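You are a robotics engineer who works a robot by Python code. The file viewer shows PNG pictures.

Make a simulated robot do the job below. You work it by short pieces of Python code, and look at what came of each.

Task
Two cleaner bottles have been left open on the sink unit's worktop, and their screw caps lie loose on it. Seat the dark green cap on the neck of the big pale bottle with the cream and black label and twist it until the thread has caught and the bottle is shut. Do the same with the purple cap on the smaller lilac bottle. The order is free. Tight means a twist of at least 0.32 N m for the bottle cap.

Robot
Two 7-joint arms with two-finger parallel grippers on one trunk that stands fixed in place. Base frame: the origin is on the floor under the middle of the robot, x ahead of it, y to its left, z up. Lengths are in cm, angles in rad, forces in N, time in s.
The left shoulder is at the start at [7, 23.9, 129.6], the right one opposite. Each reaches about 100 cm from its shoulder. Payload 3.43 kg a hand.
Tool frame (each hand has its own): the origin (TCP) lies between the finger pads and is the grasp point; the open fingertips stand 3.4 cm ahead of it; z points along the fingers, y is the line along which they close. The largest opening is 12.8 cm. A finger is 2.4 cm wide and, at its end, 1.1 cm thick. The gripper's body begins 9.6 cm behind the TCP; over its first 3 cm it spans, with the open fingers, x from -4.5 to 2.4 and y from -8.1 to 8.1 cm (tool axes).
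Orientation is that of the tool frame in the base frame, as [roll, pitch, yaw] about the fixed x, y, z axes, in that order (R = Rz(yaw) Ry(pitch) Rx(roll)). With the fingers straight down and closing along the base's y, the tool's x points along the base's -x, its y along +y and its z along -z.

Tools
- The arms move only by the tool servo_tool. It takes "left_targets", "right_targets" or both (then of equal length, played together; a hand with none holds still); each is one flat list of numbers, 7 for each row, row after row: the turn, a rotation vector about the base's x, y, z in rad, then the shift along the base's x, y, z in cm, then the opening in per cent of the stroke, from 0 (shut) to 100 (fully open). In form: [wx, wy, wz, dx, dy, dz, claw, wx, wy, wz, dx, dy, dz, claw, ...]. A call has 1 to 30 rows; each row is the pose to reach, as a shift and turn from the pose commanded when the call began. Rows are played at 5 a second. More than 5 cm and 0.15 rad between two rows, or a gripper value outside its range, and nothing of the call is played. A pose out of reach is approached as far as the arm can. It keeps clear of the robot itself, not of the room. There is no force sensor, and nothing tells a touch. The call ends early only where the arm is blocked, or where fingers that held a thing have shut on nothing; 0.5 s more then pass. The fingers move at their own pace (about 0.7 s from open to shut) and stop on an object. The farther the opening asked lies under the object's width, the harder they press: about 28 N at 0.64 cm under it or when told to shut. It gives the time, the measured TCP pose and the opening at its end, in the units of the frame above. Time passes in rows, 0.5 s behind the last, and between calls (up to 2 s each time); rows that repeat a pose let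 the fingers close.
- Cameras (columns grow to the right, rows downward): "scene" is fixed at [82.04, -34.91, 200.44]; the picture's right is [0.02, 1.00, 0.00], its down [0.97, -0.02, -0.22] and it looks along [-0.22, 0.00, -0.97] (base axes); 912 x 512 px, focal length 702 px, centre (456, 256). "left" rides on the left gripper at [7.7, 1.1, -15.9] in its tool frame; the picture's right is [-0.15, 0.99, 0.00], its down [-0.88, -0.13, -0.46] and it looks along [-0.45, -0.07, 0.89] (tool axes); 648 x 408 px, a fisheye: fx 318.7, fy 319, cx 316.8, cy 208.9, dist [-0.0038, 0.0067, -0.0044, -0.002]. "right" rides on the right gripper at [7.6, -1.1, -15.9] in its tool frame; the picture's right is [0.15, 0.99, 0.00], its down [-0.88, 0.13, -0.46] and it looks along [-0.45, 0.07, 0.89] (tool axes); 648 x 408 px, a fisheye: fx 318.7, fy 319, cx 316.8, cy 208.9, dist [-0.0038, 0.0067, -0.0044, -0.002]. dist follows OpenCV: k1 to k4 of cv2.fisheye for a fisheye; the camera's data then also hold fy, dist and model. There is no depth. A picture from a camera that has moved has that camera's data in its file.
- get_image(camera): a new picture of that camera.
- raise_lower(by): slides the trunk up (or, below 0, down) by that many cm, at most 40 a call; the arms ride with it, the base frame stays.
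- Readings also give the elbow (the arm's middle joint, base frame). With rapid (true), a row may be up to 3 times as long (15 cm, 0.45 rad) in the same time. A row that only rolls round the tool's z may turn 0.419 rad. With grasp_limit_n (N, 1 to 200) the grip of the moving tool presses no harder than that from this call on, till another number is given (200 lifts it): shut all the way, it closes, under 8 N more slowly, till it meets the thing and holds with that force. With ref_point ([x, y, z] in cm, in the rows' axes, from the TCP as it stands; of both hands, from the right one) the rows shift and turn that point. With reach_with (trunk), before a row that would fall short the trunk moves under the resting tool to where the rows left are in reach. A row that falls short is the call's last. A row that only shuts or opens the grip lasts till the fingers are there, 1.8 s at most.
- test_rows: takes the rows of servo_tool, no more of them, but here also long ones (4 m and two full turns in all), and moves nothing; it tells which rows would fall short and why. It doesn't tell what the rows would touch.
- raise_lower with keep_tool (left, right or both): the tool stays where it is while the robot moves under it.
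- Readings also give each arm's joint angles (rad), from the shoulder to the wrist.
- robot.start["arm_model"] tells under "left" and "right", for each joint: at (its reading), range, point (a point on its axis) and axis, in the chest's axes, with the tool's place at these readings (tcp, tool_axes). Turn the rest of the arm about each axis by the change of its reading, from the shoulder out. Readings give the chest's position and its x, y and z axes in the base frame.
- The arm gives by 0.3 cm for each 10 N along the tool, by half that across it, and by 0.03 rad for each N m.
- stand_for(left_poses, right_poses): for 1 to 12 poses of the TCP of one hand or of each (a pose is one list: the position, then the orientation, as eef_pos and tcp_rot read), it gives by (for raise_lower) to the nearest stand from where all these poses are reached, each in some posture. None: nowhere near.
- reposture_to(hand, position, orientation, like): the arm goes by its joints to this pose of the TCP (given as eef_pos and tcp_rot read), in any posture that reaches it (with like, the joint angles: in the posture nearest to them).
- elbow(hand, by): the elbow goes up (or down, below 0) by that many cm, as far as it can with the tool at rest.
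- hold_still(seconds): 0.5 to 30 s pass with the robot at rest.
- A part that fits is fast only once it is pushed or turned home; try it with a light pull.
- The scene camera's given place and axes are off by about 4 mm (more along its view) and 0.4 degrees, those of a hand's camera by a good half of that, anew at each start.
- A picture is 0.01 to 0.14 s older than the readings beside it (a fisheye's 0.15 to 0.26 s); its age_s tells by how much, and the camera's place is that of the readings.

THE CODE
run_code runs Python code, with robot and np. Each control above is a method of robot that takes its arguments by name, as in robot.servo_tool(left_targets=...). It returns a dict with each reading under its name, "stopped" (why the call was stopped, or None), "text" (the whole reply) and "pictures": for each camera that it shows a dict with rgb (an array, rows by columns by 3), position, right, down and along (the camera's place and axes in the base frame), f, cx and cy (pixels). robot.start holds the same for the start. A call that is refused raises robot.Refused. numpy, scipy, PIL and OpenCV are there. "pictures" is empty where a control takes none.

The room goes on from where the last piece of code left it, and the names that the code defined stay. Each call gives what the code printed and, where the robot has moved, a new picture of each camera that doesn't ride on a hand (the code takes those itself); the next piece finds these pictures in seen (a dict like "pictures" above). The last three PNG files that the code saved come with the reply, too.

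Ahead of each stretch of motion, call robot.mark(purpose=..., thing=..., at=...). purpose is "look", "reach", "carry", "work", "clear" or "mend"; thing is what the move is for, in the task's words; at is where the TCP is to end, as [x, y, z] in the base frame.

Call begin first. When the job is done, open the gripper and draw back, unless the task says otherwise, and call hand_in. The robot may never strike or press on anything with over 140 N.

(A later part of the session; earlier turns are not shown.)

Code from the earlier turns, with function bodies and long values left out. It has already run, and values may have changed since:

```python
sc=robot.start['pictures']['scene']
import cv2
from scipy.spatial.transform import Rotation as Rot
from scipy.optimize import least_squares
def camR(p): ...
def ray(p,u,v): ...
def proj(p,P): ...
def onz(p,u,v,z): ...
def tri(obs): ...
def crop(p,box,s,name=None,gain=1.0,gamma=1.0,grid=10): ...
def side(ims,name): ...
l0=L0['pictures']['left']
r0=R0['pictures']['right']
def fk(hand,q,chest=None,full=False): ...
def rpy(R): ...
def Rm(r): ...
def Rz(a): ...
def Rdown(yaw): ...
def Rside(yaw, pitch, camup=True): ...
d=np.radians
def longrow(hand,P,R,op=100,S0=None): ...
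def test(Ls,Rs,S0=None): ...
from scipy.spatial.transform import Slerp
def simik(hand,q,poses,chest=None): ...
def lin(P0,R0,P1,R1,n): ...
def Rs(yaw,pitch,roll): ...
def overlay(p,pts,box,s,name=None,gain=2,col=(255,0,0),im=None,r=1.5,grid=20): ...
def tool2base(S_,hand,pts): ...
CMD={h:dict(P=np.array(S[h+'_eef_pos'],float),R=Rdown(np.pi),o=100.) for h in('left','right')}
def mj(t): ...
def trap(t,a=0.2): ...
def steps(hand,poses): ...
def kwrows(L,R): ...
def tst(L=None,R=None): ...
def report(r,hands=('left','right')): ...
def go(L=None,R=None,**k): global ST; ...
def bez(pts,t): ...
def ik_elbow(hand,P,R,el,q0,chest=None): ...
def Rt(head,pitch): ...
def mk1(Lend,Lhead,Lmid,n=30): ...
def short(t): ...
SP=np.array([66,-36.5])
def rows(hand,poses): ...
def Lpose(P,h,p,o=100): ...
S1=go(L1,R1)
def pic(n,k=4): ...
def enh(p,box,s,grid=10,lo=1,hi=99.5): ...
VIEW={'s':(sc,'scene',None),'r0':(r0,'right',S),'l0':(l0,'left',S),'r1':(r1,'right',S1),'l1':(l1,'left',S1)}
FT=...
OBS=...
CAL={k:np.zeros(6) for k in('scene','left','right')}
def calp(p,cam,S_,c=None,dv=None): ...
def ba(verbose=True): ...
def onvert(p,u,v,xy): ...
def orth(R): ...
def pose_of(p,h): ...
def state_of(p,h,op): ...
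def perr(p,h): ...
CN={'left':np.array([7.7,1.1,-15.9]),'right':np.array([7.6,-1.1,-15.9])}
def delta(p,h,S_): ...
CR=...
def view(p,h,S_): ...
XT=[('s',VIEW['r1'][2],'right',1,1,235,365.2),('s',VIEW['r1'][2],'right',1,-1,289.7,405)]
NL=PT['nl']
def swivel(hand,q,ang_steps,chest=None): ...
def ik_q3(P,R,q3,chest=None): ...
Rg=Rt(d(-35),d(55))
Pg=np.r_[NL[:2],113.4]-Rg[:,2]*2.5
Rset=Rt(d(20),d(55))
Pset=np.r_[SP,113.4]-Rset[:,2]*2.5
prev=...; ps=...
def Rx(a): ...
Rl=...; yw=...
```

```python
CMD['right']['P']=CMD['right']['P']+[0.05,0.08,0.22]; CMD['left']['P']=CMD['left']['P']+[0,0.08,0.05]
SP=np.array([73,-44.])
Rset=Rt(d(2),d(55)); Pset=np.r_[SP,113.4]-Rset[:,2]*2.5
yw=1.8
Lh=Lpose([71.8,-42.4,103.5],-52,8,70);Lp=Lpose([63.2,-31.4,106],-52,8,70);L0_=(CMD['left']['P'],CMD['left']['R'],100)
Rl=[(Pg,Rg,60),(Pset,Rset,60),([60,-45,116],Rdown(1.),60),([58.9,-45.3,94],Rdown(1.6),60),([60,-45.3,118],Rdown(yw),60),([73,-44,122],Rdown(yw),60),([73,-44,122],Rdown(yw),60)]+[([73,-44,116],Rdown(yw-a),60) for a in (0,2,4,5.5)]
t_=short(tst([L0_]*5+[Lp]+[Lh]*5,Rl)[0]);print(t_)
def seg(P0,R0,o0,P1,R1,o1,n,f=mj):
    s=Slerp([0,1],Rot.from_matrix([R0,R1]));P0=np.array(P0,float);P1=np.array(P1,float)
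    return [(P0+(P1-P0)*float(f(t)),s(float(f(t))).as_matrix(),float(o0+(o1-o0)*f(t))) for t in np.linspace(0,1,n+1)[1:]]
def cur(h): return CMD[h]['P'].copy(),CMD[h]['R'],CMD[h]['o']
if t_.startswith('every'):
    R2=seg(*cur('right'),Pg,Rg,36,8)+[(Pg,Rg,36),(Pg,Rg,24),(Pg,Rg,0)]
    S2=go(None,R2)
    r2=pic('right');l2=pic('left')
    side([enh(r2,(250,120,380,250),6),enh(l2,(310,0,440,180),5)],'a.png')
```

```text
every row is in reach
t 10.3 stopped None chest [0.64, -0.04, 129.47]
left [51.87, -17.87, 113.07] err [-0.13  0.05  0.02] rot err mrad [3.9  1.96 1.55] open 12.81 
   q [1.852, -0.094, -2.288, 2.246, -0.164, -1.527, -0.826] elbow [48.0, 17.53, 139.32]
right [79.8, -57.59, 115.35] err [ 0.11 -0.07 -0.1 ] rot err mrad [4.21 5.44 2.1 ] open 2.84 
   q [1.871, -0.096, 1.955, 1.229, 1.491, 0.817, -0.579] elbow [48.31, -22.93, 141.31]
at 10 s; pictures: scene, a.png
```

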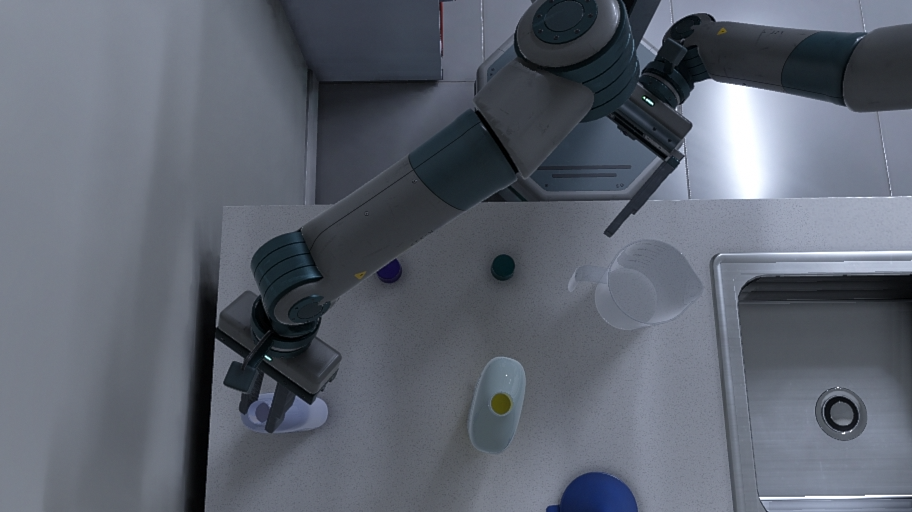

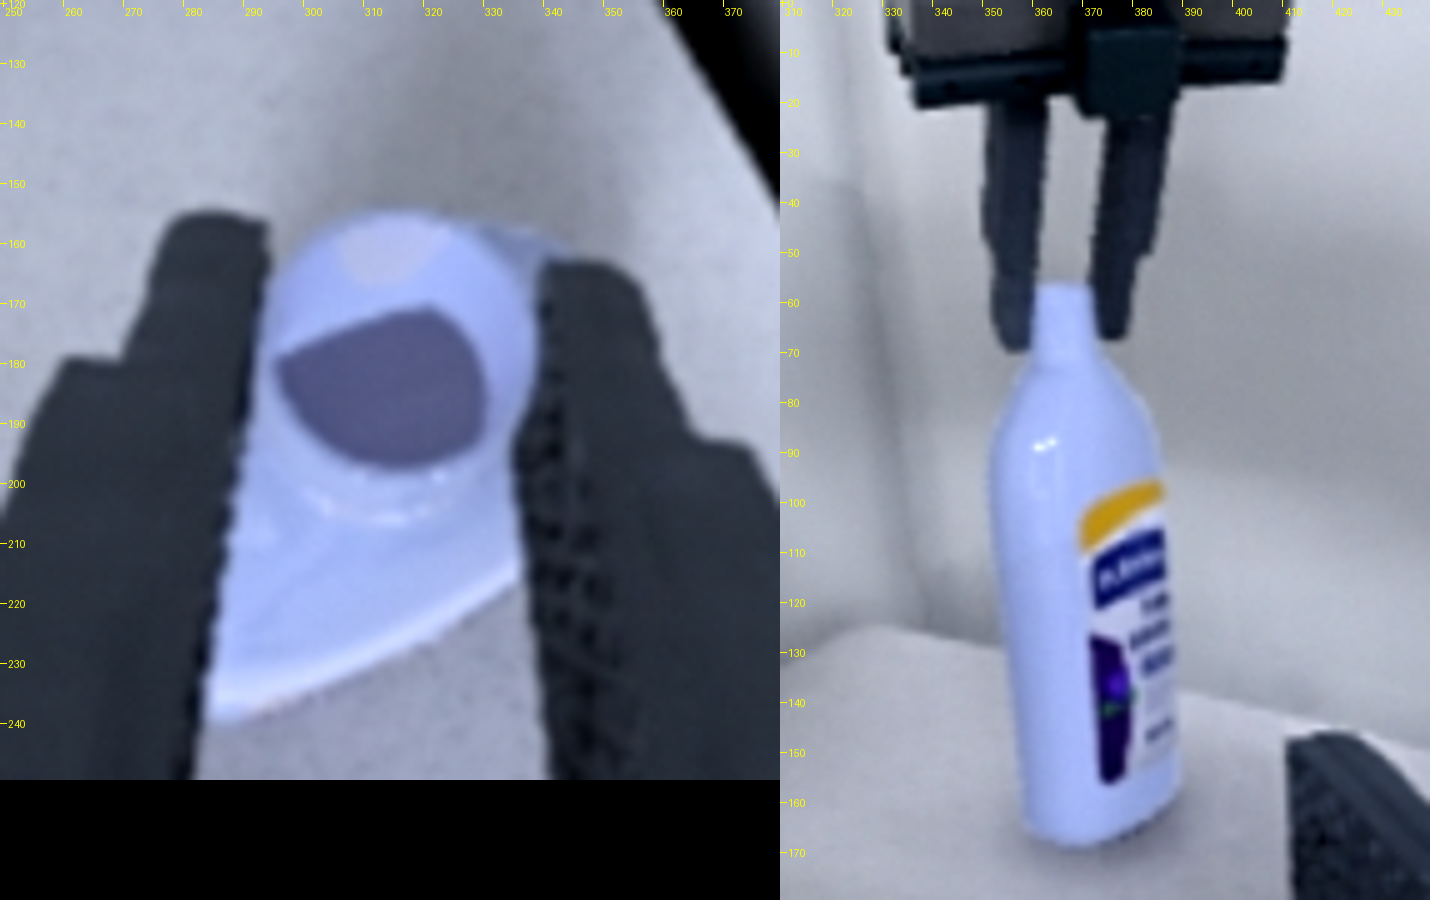

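```python
def carry(N0,N1,h0,h1,pit,back,n,lift=2.0,o=0):
    out=[]
    for t in np.linspace(0,1,n+1)[1:]:
        s=float(mj((t-.1)/.72)); z=lift*float(min(mj(t/.25),mj((1-t)/.35)))
        R=Rt(d(h0+(h1-h0)*s),d(pit)); N=N0+(N1-N0)*s+[0,0,z]
        out.append((N-R[:,2]*back,R,o))
    return out
R3=carry(np.r_[NL[:2],113.4],np.r_[SP,113.33],-35,2,55,2.5,18)
print(tst(None,R3))
robot.mark(purpose='carry',thing='smaller lilac bottle',at=R3[-1][0].tolist())
S3=go(None,R3)
r3=pic('right');l3=pic('left')
side([enh(r3,(250,120,380,250),6),enh(l3,(290,10,420,230),4)],'a.png')
crop(r3,(0,0,648,408),2,'b.png',gain=1.6,grid=50)
```

```text
('every row is in reach', None, (np.float64(1.81), 0.075))
t 14.2 stopped None chest [0.66, -0.04, 129.46]
left [51.89, -17.88, 113.06] err [-0.11  0.04  0.01] rot err mrad [3.9  1.96 1.55] open 12.81 
   q [1.852, -0.094, -2.288, 2.244, -0.164, -1.525, -0.826] elbow [48.0, 17.53, 139.32]
right [71.49, -44.12, 115.37] err [-0.08 -0.07 -0.01] rot err mrad [2.78 4.96 0.15] open 2.84 
   q [2.105, -0.23, 2.173, 1.744, 1.78, 1.002, -1.628] elbow [44.41, -16.7, 149.61]
at 14 s; pictures: scene, a.png, b.png
```

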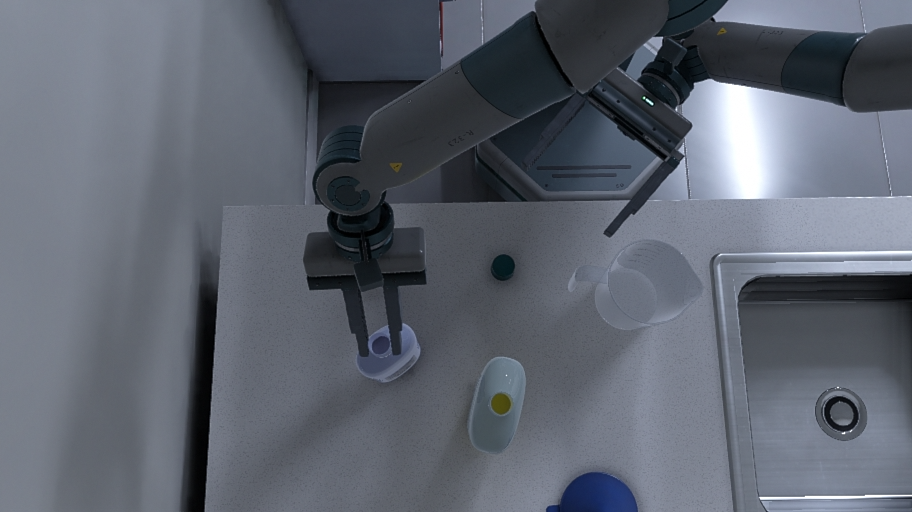

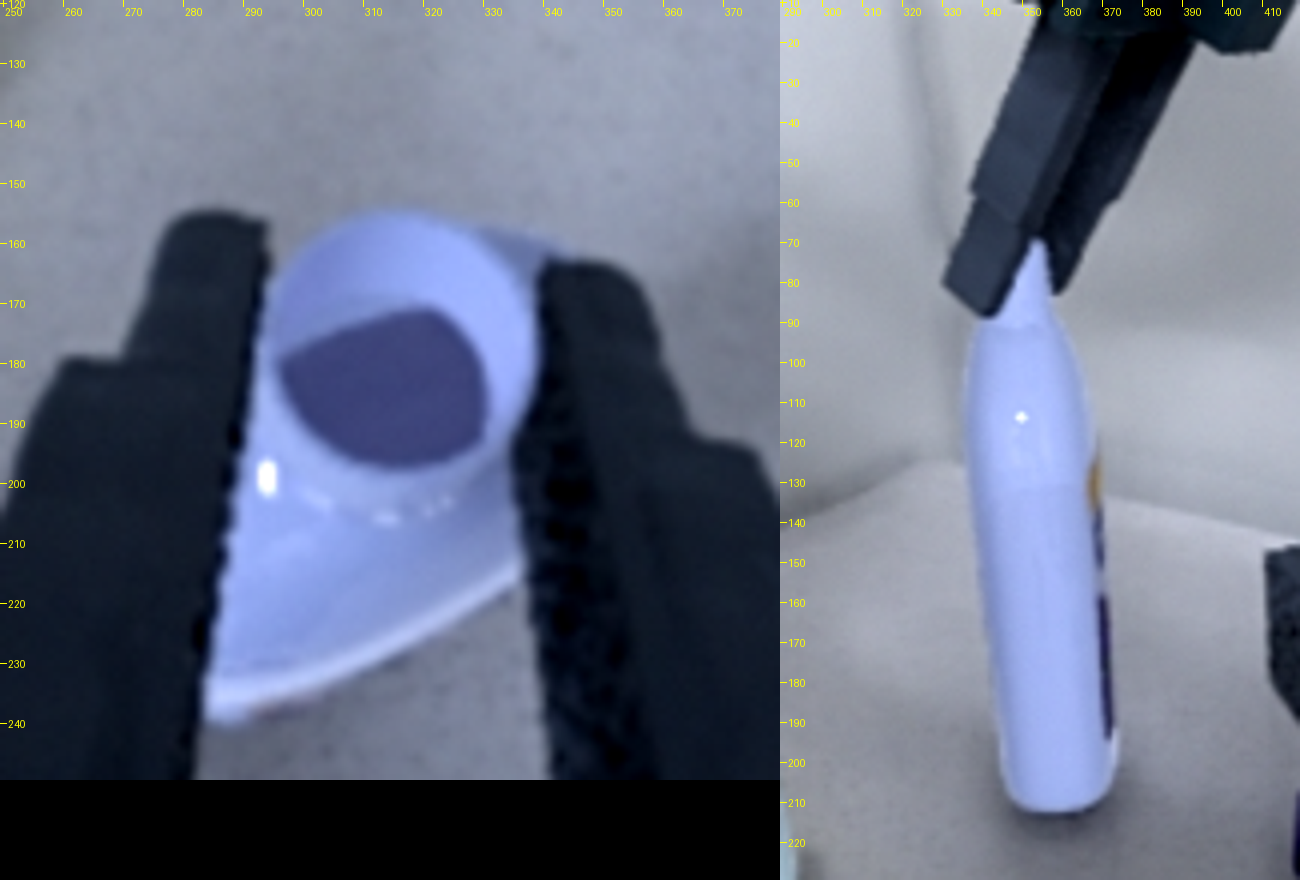

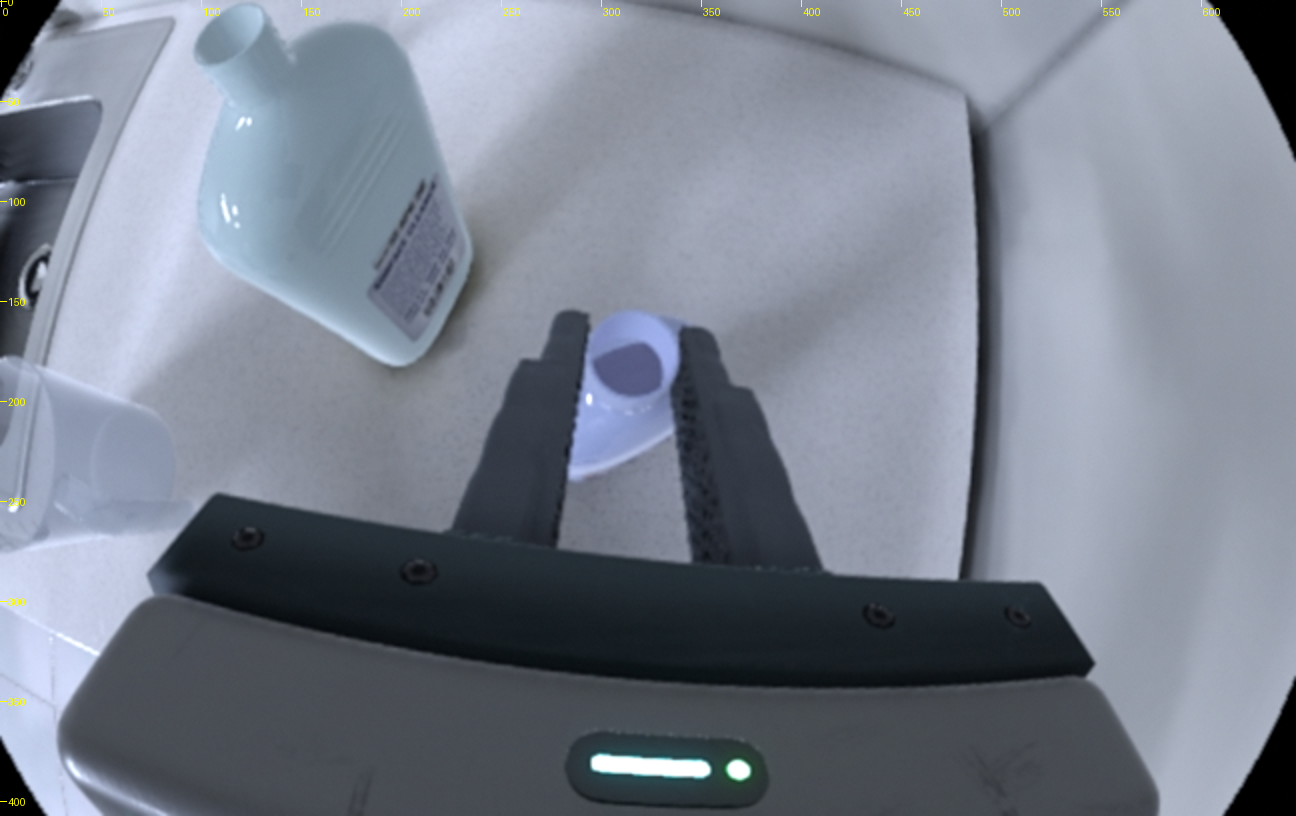

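```python
VIEW['r2']=view(r2,'right',S2);VIEW['r3']=view(r3,'right',S3)
c3=calp(*VIEW['l1'])
print('base now',onz(c3,358,212.5,90.3),'before',onz(c3,369,168,90.3))
def box(x,y,z,st=0.6):
    g=np.meshgrid(*[np.linspace(a,b,max(2,int((b-a)/st)+1)) for a,b in(x,y,z)],indexing='ij'); P=np.stack(g,-1).reshape(-1,3)
    m=np.zeros(len(P),bool)
    for i,(a,b) in enumerate((x,y,z)): m|=np.isclose(P[:,i],a)|np.isclose(P[:,i],b)
    return P[m]
def handpts(o,h,fing=True):
    w=o*.064; s=1 if h=='left' else -1
    b=[box((-2.6,2.6),(-max(7.3,w+1.7),max(7.3,w+1.7)),(-16,-9.6),1),box((-4.6,-2),(-2.5,2.5),(-16,-9.6),1),box((5.5,10),(s*1.1-2,s*1.1+2),(-19.5,-15),1),box((-4,4),(-4,4),(-28,-16),1)]
    if fing: b+=[box((-1.2,1.2),(w,w+1.1),(0,3.4)),box((-1.2,1.2),(-w-1.1,-w),(0,3.4)),box((-1.2,1.2),(w,w+1.7),(-9.6,0)),box((-1.2,1.2),(-w-1.7,-w),(-9.6,0))]
    return np.concatenate(b)
def sd_capsule(P,c,head,hl,r,z1):
    u=np.array([np.cos(head),np.sin(head)]); q=P[:,:2]-c; a=np.clip(q@u,-hl,hl); dr=np.linalg.norm(q-a[:,None]*u,axis=1)-r; dz=P[:,2]-z1
    return np.where((dr>0)&(dz>0),np.hypot(dr,dz),np.maximum(dr,dz))
OB={'big':[([80.4,-29.65],d(-11),3.2,3.2,115),([80.4,-29.65],0,0,1.8,119.3)],'lilac':[(SP,d(-51),2,2.6,110),(SP,0,0,1.5,114.4)],
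    'jug':[([64,-7.8],0,0,6.2,105),([62.7,-15.5],d(84),1.5,1.2,104.3)],'green':[([59,-27.15],0,0,1.9,93.6)],'purple':[([58.95,-45.15],0,0,2,93.6)],'funnel':[([95.5,-13.5],0,0,6,104)]}
def clear(h,poses,fing=True):
    out={}
    for i,(P,R,o) in enumerate(poses):
        W=handpts(o,h,fing)@R.T+P
        for k,v in OB.items():
            m=min(sd_capsule(W,np.array(c),a,b,r,z).min() for c,a,b,r,z in v)
            if m<out.get(k,(8,0))[0]: out[k]=(round(float(m),1),i)
    return out
P0,R0_,_=cur('right'); Pc=np.array([58.95,-45.15,99.5]); YP=1.62
R4=[(P0,R0_,30),(P0,R0_,45)]; n=17
for t in np.linspace(0,1,n+1)[1:]:
    s=float(trap(t,.25)); sr=float(trap((t-.12)/.88,.15))
    R4.append((bez([P0,P0+[-4,0,5],[57.5,-45.5,116],Pc],s),Rt(d(2),d(55+35*sr))@Rz(-(YP-d(2))*sr),50))
print(tst(None,R4),clear('right',R4[2:]),clear('right',[(Pc-[0,0,5],Rdown(YP),45)]), rpy(R4[-1][1]))
side([enh(r3,(88,0,150,60),10),enh(r3,(280,148,355,208),10)],'a.png')
```

```text
base now [ 71.83 -41.97  90.3 ] before [ 80.98 -56.36  90.3 ]
('every row is in reach', None, (np.float64(2.87), 0.134)) {'big': (7.8, 0), 'lilac': (1.7, 3), 'purple': (2.8, 16)} {'lilac': (3.0, 0), 'purple': (0.9, 0)} [3.141592653589793, 0.0, 1.62]
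at 14 s; pictures: scene, a.png
```

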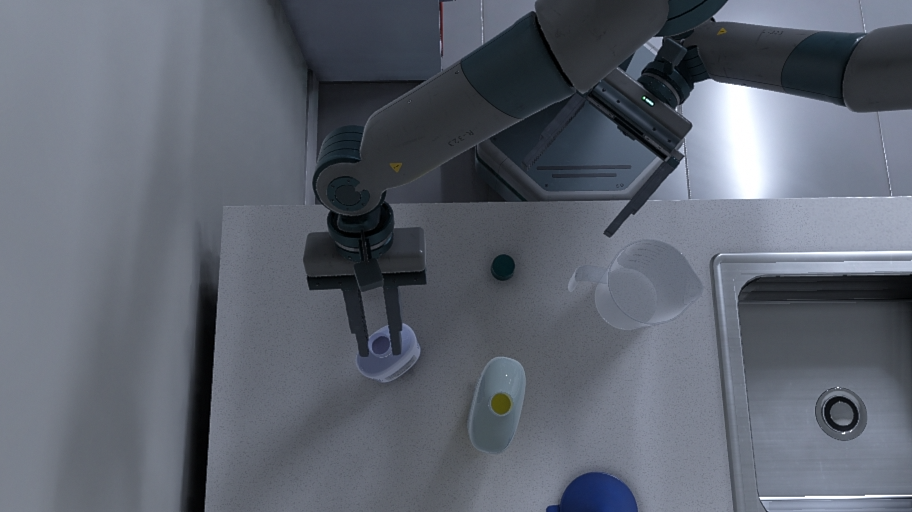

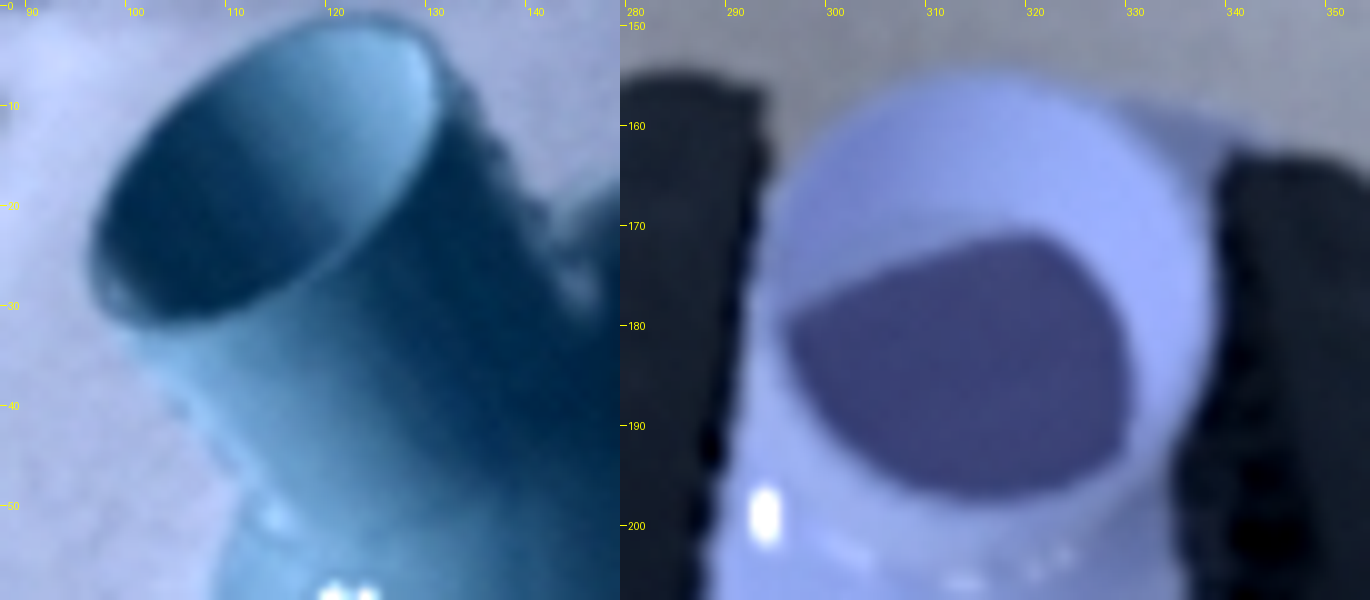

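```python
Pc=np.array([58.95,-45.15,100.5])
R4=[(P0,R0_,30),(P0,R0_,45)]; n=17
for t in np.linspace(0,1,n+1)[1:]:
    s=float(trap(t,.25)); sr=float(trap((t-.12)/.88,.15))
    R4.append((bez([P0,P0+[-4,0,6],[57.5,-45.5,116],Pc],s),Rt(d(2),d(55+35*sr))@Rz(-(YP-d(2))*sr),50))
robot.mark(purpose='reach',thing='purple cap',at=[58.95,-45.15,95.2])
S4=go(None,R4)
r4=pic('right');l4=pic('left');s4=pic('scene')
crop(r4,(0,0,648,408),2,'a.png',gain=1.6,grid=50)
side([enh(r4,(245,110,385,210),6),enh(l4,(400,150,475,245),7)],'b.png')
side([enh(s4,(350,318,425,388),9),enh(l4,(325,58,375,118),10)],'c.png')
```

```text
t 19.0 stopped None chest [0.59, -0.05, 129.57]
left [51.84, -17.86, 113.08] err [-0.16  0.06  0.03] rot err mrad [3.9  1.96 1.55] open 12.81 
   q [1.85, -0.094, -2.288, 2.244, -0.164, -1.525, -0.826] elbow [48.56, 17.48, 139.35]
right [58.77, -45.13, 100.16] err [-0.18  0.02 -0.34] rot err mrad [-2.28  5.48  3.99] open 6.42 
   q [1.883, -0.215, 2.171, 1.702, 1.292, 1.023, -2.937] elbow [47.86, -17.37, 140.79]
at 19 s; pictures: scene, a.png, b.png, c.png
```

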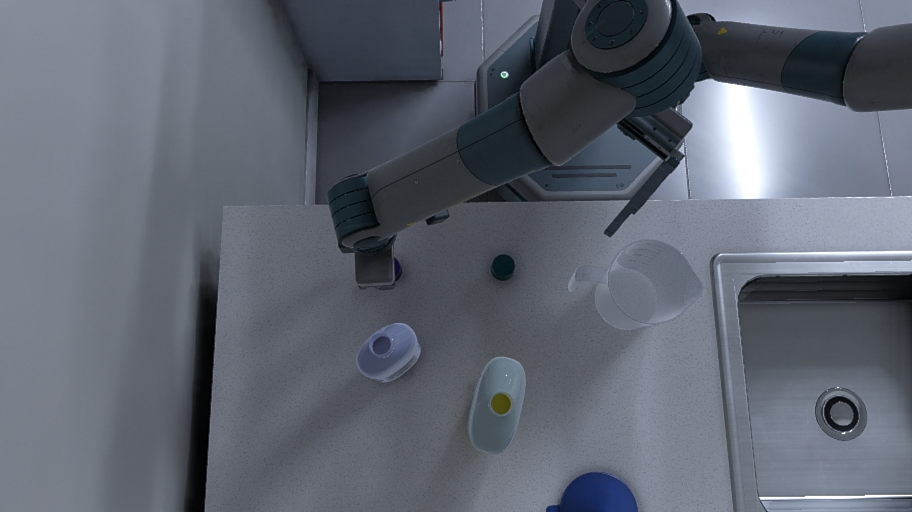

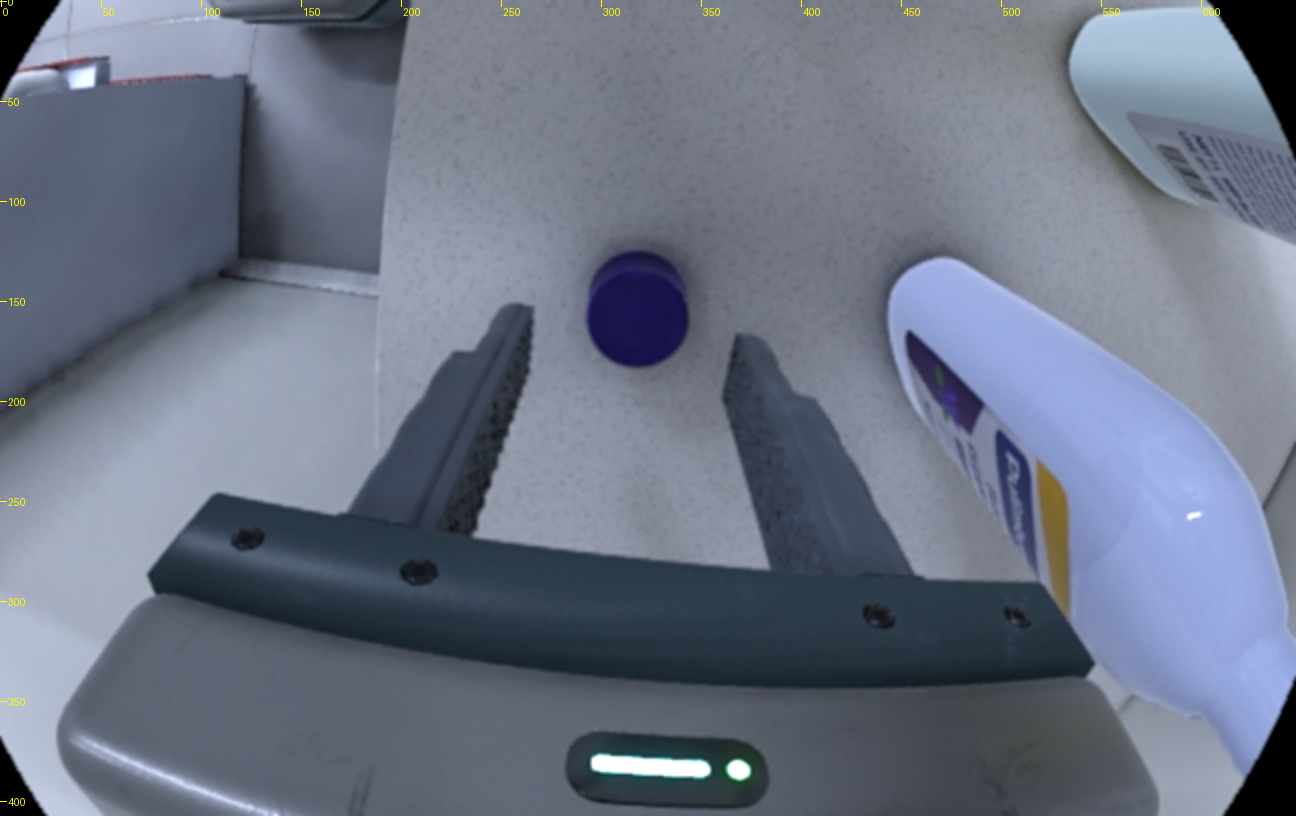

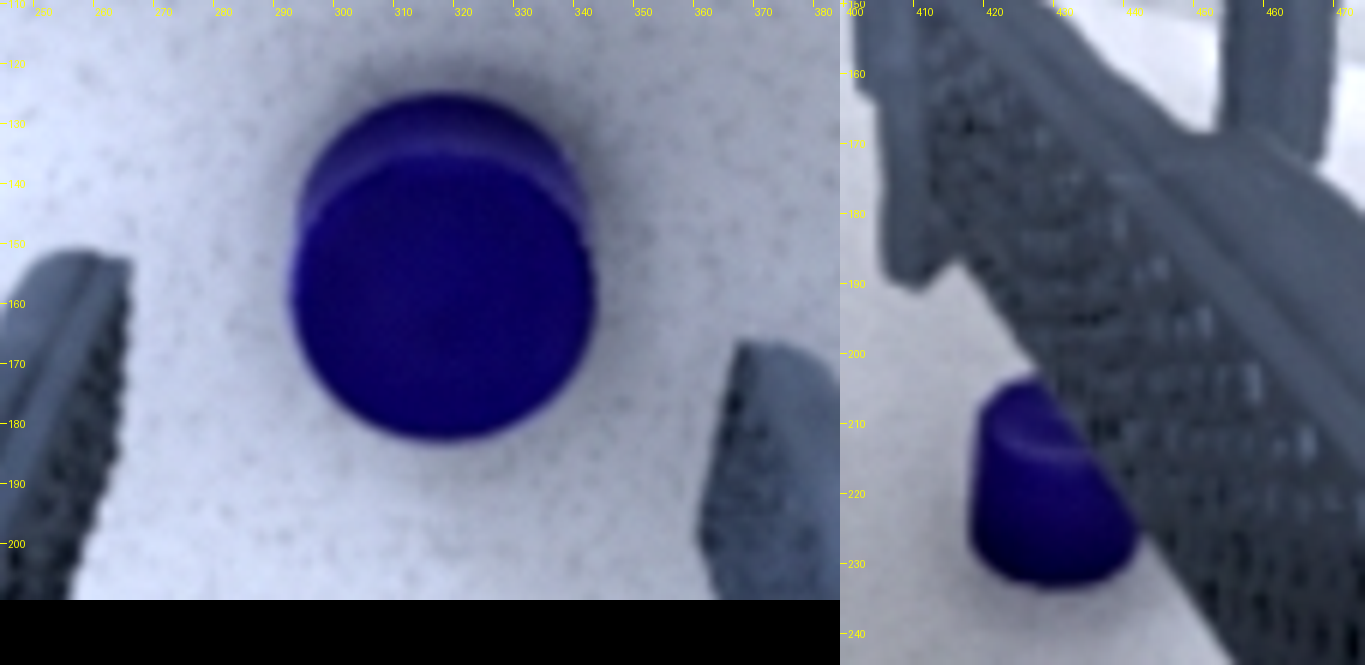

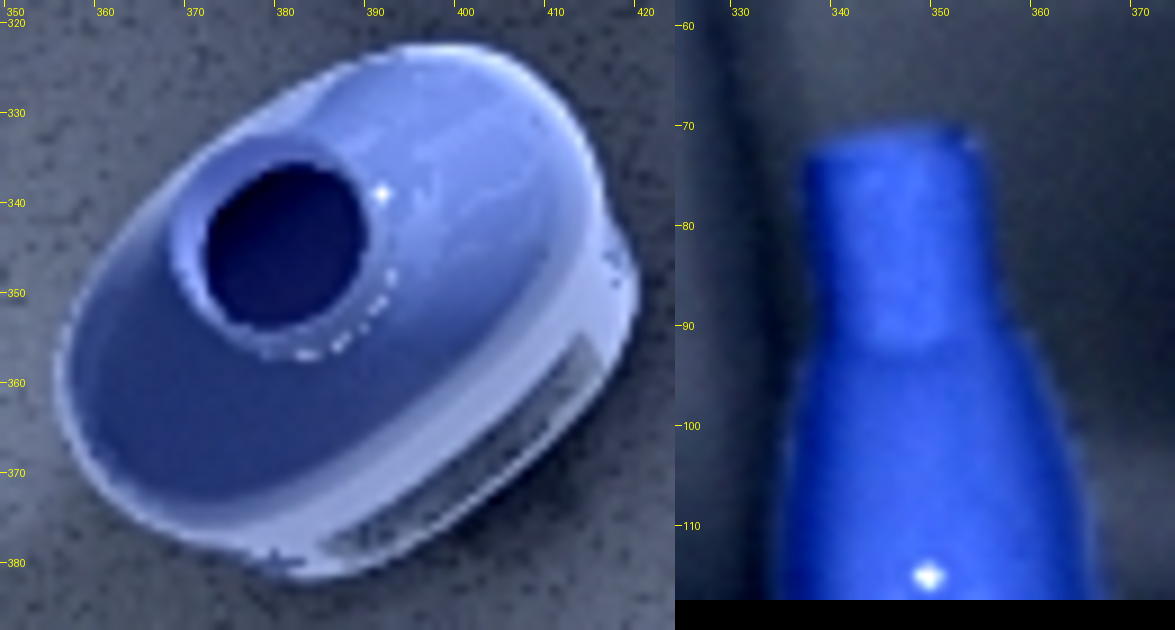

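```python
VIEW['r4']=view(r4,'right',S4)
def support(p,box,angs,ch=1,frac=.5):
    a=p['rgb'][box[1]:box[3],box[0]:box[2],ch].astype(np.float32); U=8
    a=cv2.resize(a,None,fx=U,fy=U,interpolation=cv2.INTER_CUBIC)
    lo=np.percentile(a,8); m=(a<(lo+np.percentile(a,85))/2*0.8).astype(np.uint8)
    ring=(cv2.dilate(m,np.ones((49,49)))-cv2.dilate(m,np.ones((33,33))))>0
    m=(a<lo+(np.median(a[ring])-lo)*frac).astype(np.uint8)
    n,lab=cv2.connectedComponents(m); m=lab==lab[m.shape[0]//2,m.shape[1]//2]
    y,x=np.nonzero(m); P=np.c_[(x+.5)/U-.5+box[0],(y+.5)/U-.5+box[1]]
    D=np.c_[np.cos(angs),np.sin(angs)]; return D,(P@D.T).max(0)
A8=np.arange(8)*np.pi/4
SIL={'p':[('s',*support(sc,(366,247,411,291),A8)),('r0',*support(r0,(294,157,330,197),A8)),('r4',*support(r4,(280,113,355,195),A8)),('l1',np.array([[0,1.],[-1,0],[-.707,-.707]]),np.array([233.4,-417.6,-.707*(421+206.3)]))],
     'g':[('s',*support(sc,(482,245,523,289),A8,0)),('l0',*support(l0,(207,131,243,168),A8,0))]}
FT+=[('r4',1,-1,266.5,152.5),('r4',-1,-1,264.7,184.5),('r4',1,1,367.4,166.3),('r4',-1,1,360.5,198.8),('r3',1,-1,294.2,156.2),('r3',1,1,340,162.5)]
OBS.pop('cp');OBS.pop('cg')
OBS['nb'].append(('r3',113.9,16.8)); OBS['nl'].append(('r2',316.3,176.9))
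OBS['nl2']=[('s',379.5,343.2),('r3',316.3,176.9),('l1',346.1,72.2)]
TH=np.linspace(0,2*np.pi,72,endpoint=False)
def circ(c,r,z,th=TH): return np.c_[c[0]+r*np.cos(th),c[1]+r*np.sin(th),np.full(len(th),z)]
DV={}
def ba(verbose=True):
    global GG,CAP
    names=list(OBS); vs=[v for v in VIEW if v!='s']
    X0=np.concatenate([tri([(VIEW[v][0],a,b) for v,a,b in OBS[k]])[0] for k in names])
    def unpack(x):
        c={k:x[6*i:6*i+6] for i,k in enumerate(('scene','left','right'))}
        g=x[18:21]; dv={v:x[21+6*i:27+6*i] for i,v in enumerate(vs)}; X=x[21+6*len(vs):-9].reshape(-1,3)
        return c,g,dv,X
    def f(x,show=False):
        c,g,dv,X=unpack(x); cp={v:calp(*VIEW[v],c[VIEW[v][1]],dv.get(v)) for v in VIEW}; res=[]
        tip=lambda S_,h,sx,sy: tool2base(S_,h,[[sx*(1.2+g[0]),sy*(S_[h+'_opening']/2+g[1]),3.4+g[2]]])
        for v,sx,sy,a,b in FT:
            p,h,S_=VIEW[v]; e=proj(calp(p,h,S_,c[h]),tip(S_,h,sx,sy))[0]-[a,b]; res+=list(e/.6)
        for v,S_,h,sx,sy,a,b in XT:
            e=proj(cp[v],tip(S_,h,sx,sy))[0]-[a,b]; res+=list(e/1.)
        if show: print('tips',np.array(res))
        for k,P in zip(names,X):
            es=[proj(cp[v],P)[0]-[a,b] for v,a,b in OBS[k]]; res+=list(np.ravel(es)/.6)
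            if show: print(k,P,np.ravel(es))
        for k,w in(('p',x[-9:-5]),('g',x[-5:-1])):
            M=np.r_[circ(w,w[2],x[-1]),circ(w,w[2],w[3]-.2),circ(w,w[2]-.2,w[3])]
            for v,D,hh in SIL[k]:
                e=(proj(cp[v],M)@D.T).max(0)-hh; res+=list(e/.6)
                if show: print(k,v,e)
        res+=list(c['scene']/[.3,.3,.6,.005,.005,.005])+list(c['left']/[.2,.2,.3,.003,.003,.003])+list(c['right']/[.2,.2,.3,.003,.003,.003])+list(g/[.1,.08,.08])
        for v in vs: res+=list(dv[v]/[.06,.06,.06,.0015,.0015,.0015])
        return np.array(res)
    s=least_squares(f,np.r_[np.zeros(21+6*len(vs)),X0,58.95,-45.15,1.9,94,59,-27.15,1.75,94,91],x_scale='jac')
    c,g,dv,X=unpack(s.x); f(s.x,verbose); CAL.update(c); DV.update(dv); GG=g; CAP=s.x[-9:]
    sd=np.sqrt(np.diag(np.linalg.inv(s.jac.T@s.jac)))
    print({k:(v[:3],v[3:]*1000) for k,v in c.items()},'g',g,'cost',s.cost); print('caps',CAP,'sd',sd[-9:])
    if not verbose: print(dict(zip(names,X)))
    return dict(zip(names,X))
PT=ba(); print(VIEW['r4'][2],DV['r4'])
```

```text
tips [ 0.27 -0.21 -0.69 -0.36  0.47  0.65  0.13 -0.16  0.69  0.17 -1.19  0.62
  0.3  -0.19 -0.75 -1.3  -0.26 -0.42  0.77 -0.39 -0.69 -0.17  0.38  0.99
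  0.57  0.13 -1.31  0.94 -0.13  0.51 -0.28 -1.4   0.58 -0.15  0.57  0.01
 -0.03  0.51 -0.6  -0.06]
nl [ 80.87 -58.35 114.2 ] [ 0.11  0.22  0.15 -0.15 -0.24 -0.02  0.05  0.21]
nb [ 80.32 -29.58 118.98] [ 0.21 -0.82  0.2  -0.09 -0.36  0.17  0.22 -0.37]
c1 [ 47.79 -72.08  90.89] [ 0.27 -0.15 -0.46  0.39  0.15  0.27]
nl2 [ 72.96 -44.01 114.13] [-0.4   0.61 -0.32  0.2   0.22 -0.24]
p s [-0.18  0.03  0.08 -0.2   0.16  0.02 -0.1   0.38]
p r0 [ 0.45  0.34  0.05  0.02  0.07 -0.17  0.13 -0.02]
p r4 [ 0.68  0.03 -0.33 -0.18  0.5  -0.45 -0.06 -0.73]
p l1 [ 0.34 -0.34  0.02]
g s [ 0.13 -0.28  0.06  0.09 -0.22  0.02 -0.22 -0.07]
g l0 [ 0.09  0.07 -0.04  0.03  0.23  0.04  0.16  0.1 ]
{'scene': (array([-0.05, -0.06,  0.14]), array([ 1.23,  1.82, -4.94])), 'left': (array([ 0.12,  0.24, -0.06]), array([-1.8 ,  1.4 ,  2.56])), 'right': (array([ 0.05,  0.17, -0.08]), array([-4.59,  1.27,  0.9 ]))} g [-0.06  0.06 -0.06] cost 22.575130469141772
caps [ 59.01 -45.     1.93  94.03  58.96 -27.07   1.78  94.17  90.88] sd [0.06 0.07 0.03 0.18 0.09 0.09 0.05 0.38 0.17]
{'right_eef_pos': array([ 58.75, -45.09, 100.31]), 'right_tcp_rot': [-3.136980792752169, 0.0012140642132825175, 1.6238023702217754], 'right_opening': 6.42} [ 0.03 -0.05  0.01 -0.   -0.    0.  ]
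at 19 s; pictures: none, as the robot has not moved
```

```python
def Ry(a): return Rot.from_rotvec([0,a,0]).as_matrix()
RB=Ry(-0.004)
Pq=np.array([59.18,-45.01,95.3]); Rq=RB@Rdown(YP-0.03)
R5=seg(*cur('right'),Pq,Rq,40,6)+[(Pq,Rq,40),(Pq,Rq,32),(Pq,Rq,0)]
print(tst(None,R5))
S5=go(None,R5)
r5=pic('right');l5=pic('left')
side([enh(r5,(255,130,380,230),7),enh(l5,(395,160,470,245),7)],'a.png')
```

```text
('every row is in reach', None, (np.float64(1.25), 0.007))
t 26.1 stopped None chest [0.59, -0.06, 129.57]
left [51.85, -17.87, 113.08] err [-0.15  0.05  0.03] rot err mrad [3.9  1.96 1.55] open 12.81 
   q [1.85, -0.094, -2.288, 2.244, -0.164, -1.525, -0.826] elbow [48.56, 17.48, 139.35]
right [59.17, -44.92, 95.22] err [-0.01  0.09 -0.08] rot err mrad [-3.06  6.53  1.99] open 4.04 
   q [1.805, -0.197, 2.21, 1.667, 1.36, 0.967, -2.923] elbow [48.52, -18.06, 137.66]
at 26 s; pictures: scene, a.png
```

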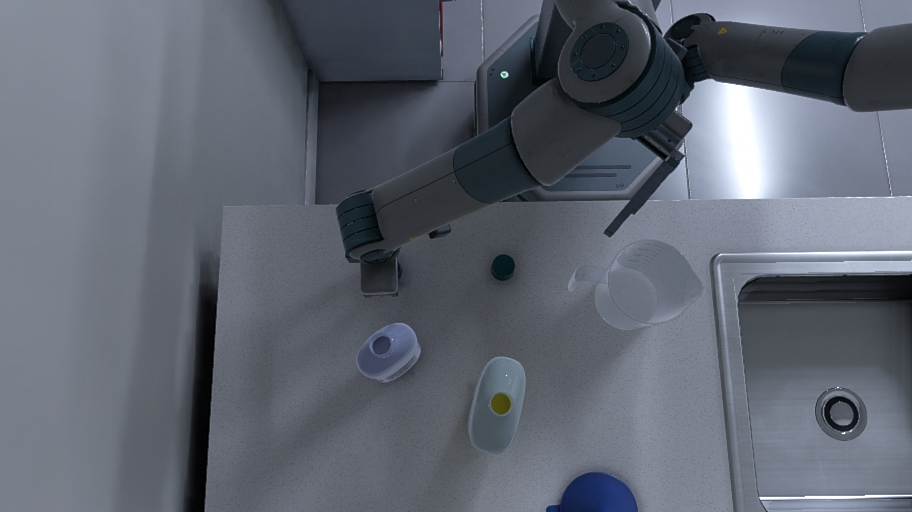

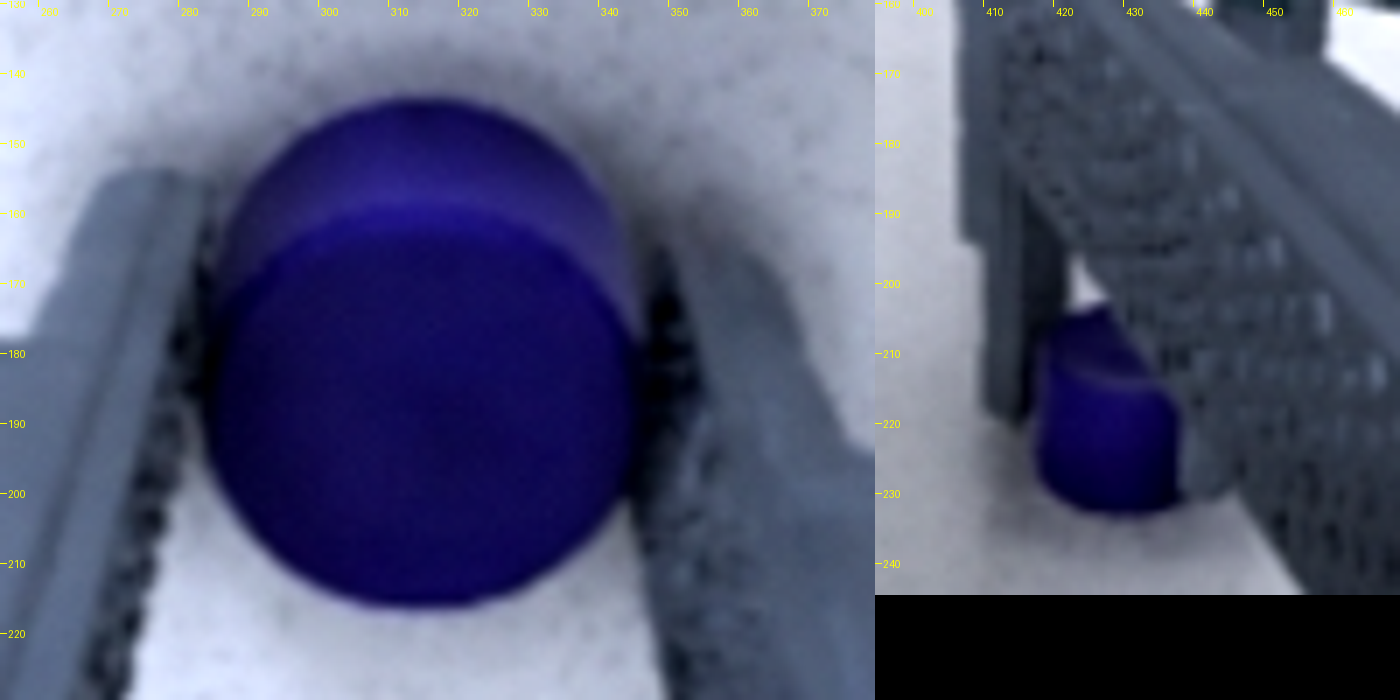

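```python
def toolcam(h):
    p=dict(r0); p['position']=CN[h]; p['right'],p['down'],p['along']=CR[h].T; return calp(p,h,None)
def capfit(top,bot,cx,H,zb,r0_=1.95):
    tc=toolcam('right')
    def f(x):
        M=np.r_[circ(x,x[2],zb),circ(x,x[2],zb-H+.2),circ(x,x[2]-.2,zb-H)];u=proj(tc,M)
        return [u[:,1].min()-top,u[:,1].max()-bot,(u[:,0].min()+u[:,0].max())/2-cx]
    return least_squares(f,[0,0,r0_]).x
print('cap in tool',capfit(143.3,216.8,314.7,3.15,4.33))
v5=view(r5,'right',S5);print(v5[2])
N2=PT['nl2']
hd=d(-50); u=np.array([np.cos(hd),np.sin(hd),0])
Lg=np.r_[N2[:2],105.7]-u*.5+[.1,-.05,0]; RL=Rt(hd,d(3))
PL,RL0,_=cur('left'); PR,RR0,_=cur('right'); YS=1.85
Ph=np.r_[N2[:2]+[.08,-.03],123.]
n=20;L6=[];R6=[]
for t in np.linspace(0,1,n+1)[1:]:
    s=float(trap(t,.25)); R6.append((bez([PR,PR+[0,0,22],[62,-44.8,128],Ph],s),RB@Rdown(YP-.03+(YS-YP+.03)*s),0))
    s=float(mj((t-.1)/.9)); L6.append((bez([PL,Lg-u*19+[0,0,3],Lg-u*10,Lg],s),Rt(d(-42-8*mj(s*1.4)),d(6-3*s)),float(100-35*mj(s*1.5))))
print(tst(L6,R6),clear('left',L6),clear('right',R6))
print(simik('left',S5['left_joint angles'],[p[:2] for p in L6])[-1],simik('right',S5['right_joint angles'],[p[:2] for p in R6])[-1],Lg-RL[:,2]*23.6)
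print([p[0] for p in R6[10:]])
```

```text
cap in tool [-0.03 -0.01  1.95]
{'right_eef_pos': array([ 59.1 , -44.94,  95.28]), 'right_tcp_rot': [-3.1381098736547157, 0.0033603575511751416, 1.5924294707036888], 'right_opening': 4.04}
("left hand would fall short: row 19, 20 (row 19: the arm would meet the robot's body; short by 0.4 cm and 0.0 rad; the last pose is in reach with the trunk moved by -5.0 cm; with reach_with the robot looks for a place from which the rows are in reach)", (np.float64(2.8), 0.024), (np.float64(3.47), 0.017)) {'jug': (1.4, 12), 'big': (2.5, 19), 'lilac': (1.5, 15)} {'lilac': (2.8, 2), 'purple': (-1.3, 0)}
(array([ 1.42, -0.53, -2.32,  0.68, -0.56, -0.52, -0.46]), array([ 42.13,   0.37, 122.06])) (array([ 2.01, -0.09,  2.03,  0.96,  0.98,  1.51, -2.6 ]), array([ 46.49, -22.97, 146.67])) [ 57.59 -25.63 106.94]
[array([ 62.88, -44.75, 121.01]), array([ 63.95, -44.67, 122.38]), array([ 65.18, -44.59, 123.38]), array([ 66.59, -44.49, 123.99]), array([ 68.18, -44.38, 124.21]), array([ 69.78, -44.27, 124.07]), array([ 71.14, -44.17, 123.73]), array([ 72.18, -44.1 , 123.37]), array([ 72.82, -44.06, 123.1 ]), array([ 73.04, -44.04, 123.  ])]
at 26 s; pictures: scene
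```

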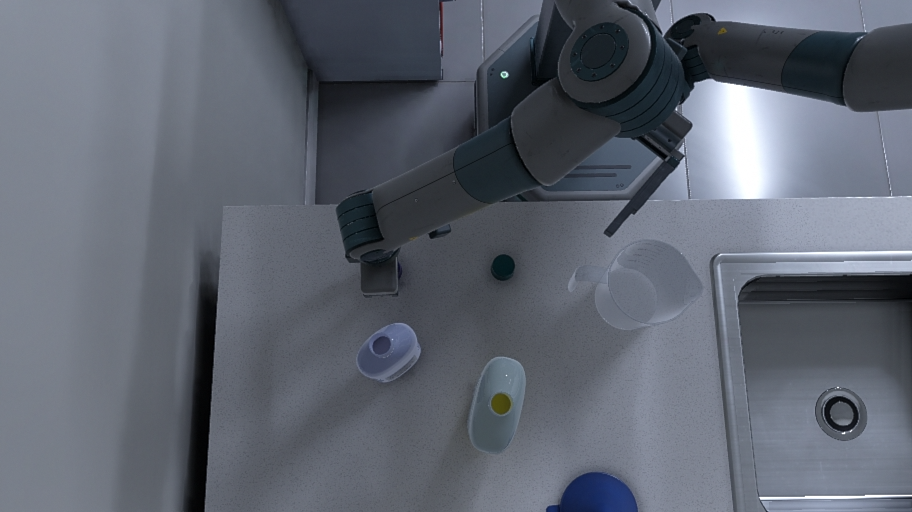

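```python
OB.pop('purple')
def mk6(hdeg,back,z,pit):
    hd=d(hdeg); u=np.array([np.cos(hd),np.sin(hd),0]); w=np.array([u[1],-u[0],0])
    Lg=np.r_[N2[:2],z]-u*back+[.08,-.03,0]
    n=20;L6=[];R6=[]
    for t in np.linspace(0,1,n+1)[1:]:
        s=float(trap(t,.25)); R6.append((bez([PR,PR+[-1,0,22],[61,-44.8,128],Ph],s),RB@Rdown(YP-.03+(YS-YP+.03)*s*s),0))
        s=float(mj((t-.1)/.9)); L6.append((bez([PL,Lg-u*19+w*2+[0,0,5],Lg-u*8+[0,0,3.5],Lg],s),Rt(d(-42+(hdeg+42)*mj(s*1.15)),d(6+(pit-6)*s*s)),float(100-38*mj(s*2))))
    return L6,R6
YS=2.12
for a in ((-51,1.7,105.7,4),(-52,1.4,105.7,4),(-52,1.8,105.7,4)):
    L6,R6=mk6(*a); print(a,short(tst(L6,R6)[0]),clear('left',L6),clear('right',R6))
print(simik('left',S5['left_joint angles'],[p[:2] for p in L6])[-1],simik('right',S5['right_joint angles'],[p[:2] for p in R6])[-1])
```

```text
(-51, 1.7, 105.7, 4) every row is in reach {'jug': (3.4, 12), 'big': (2.6, 19), 'lilac': (1.3, 15)} {'lilac': (2.8, 0)}
(-52, 1.4, 105.7, 4) every row is in reach {'jug': (3.2, 19), 'big': (2.3, 19), 'lilac': (1.3, 14)} {'lilac': (2.8, 0)}
(-52, 1.8, 105.7, 4) every row is in reach {'jug': (3.2, 19), 'big': (2.4, 19), 'lilac': (1.3, 15)} {'lilac': (2.8, 0)}
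(array([ 1.45, -0.47, -2.28,  0.8 , -0.57, -0.53, -0.49]), array([ 43.64,   2.41, 123.22])) (array([ 2.03, -0.08,  2.07,  0.96,  0.94,  1.49, -2.86]), array([ 46.25, -23.28, 147.22]))
at 26 s; pictures: scene
```

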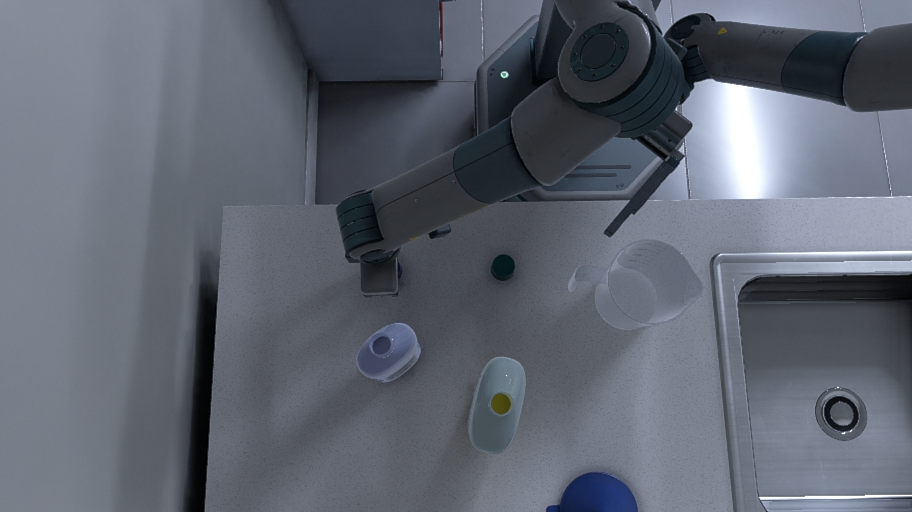

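```python
L6,R6=mk6(-52,1.6,105.7,4)
robot.mark(purpose='carry',thing='purple cap',at=[float(N2[0]),float(N2[1]),116.3])
S6=go(L6,R6)
r6=pic('right');l6=pic('left')
crop(l6,(0,0,648,408),2,'a.png',gain=1.5,grid=50)
v6l=view(l6,'left',S6);v6r=view(r6,'right',S6);print(v6l[2],v6r[2])
ax=np.array([[N2[0],N2[1],z] for z in np.arange(91,115,.5)])
im=overlay(calp(*v6l),np.r_[ax,circ(N2,1.33,N2[2])],(220,0,420,290),4,gain=1.5)
overlay(calp(*v6l),tool2base(v6l[2],'left',[[x,0,1.6-x*.07] for x in np.arange(-12,9,.5)]),(220,0,420,290),4,im=im,col=(0,255,0))
im2=overlay(calp(*v6r),circ(N2,1.33,N2[2]),(255,100,380,225),7,gain=1.3,r=1)
side([im,im2],'b.png')
```

```text
t 30.9 stopped None chest [0.7, -0.19, 129.7]
left [72.06, -42.63, 105.67] err [ 0.    0.15 -0.03] rot err mrad [ 0.45  1.03 -5.  ] open 7.9 
   q [1.349, -0.387, -1.979, 0.838, -0.639, -0.457, -0.796] elbow [44.54, 5.1, 119.79]
right [72.94, -44.07, 122.99] err [-0.1  -0.03 -0.01] rot err mrad [-1.54 -1.15  1.  ] open 4.04 
   q [2.061, -0.091, 2.103, 1.005, 0.909, 1.466, -2.869] elbow [45.56, -22.83, 148.3]
{'left_eef_pos': array([ 72.1 , -42.64, 105.62]), 'left_tcp_rot': [-3.1403629783237133, -1.5000129600309504, -0.9130779303727137], 'left_opening': 7.9} {'right_eef_pos': array([ 72.94, -44.12, 123.07]), 'right_tcp_rot': [3.1389913381164765, 0.0041988159171650885, 2.1213598416881667], 'right_opening': 4.04}
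at 31 s; pictures: scene, a.png, b.png
```

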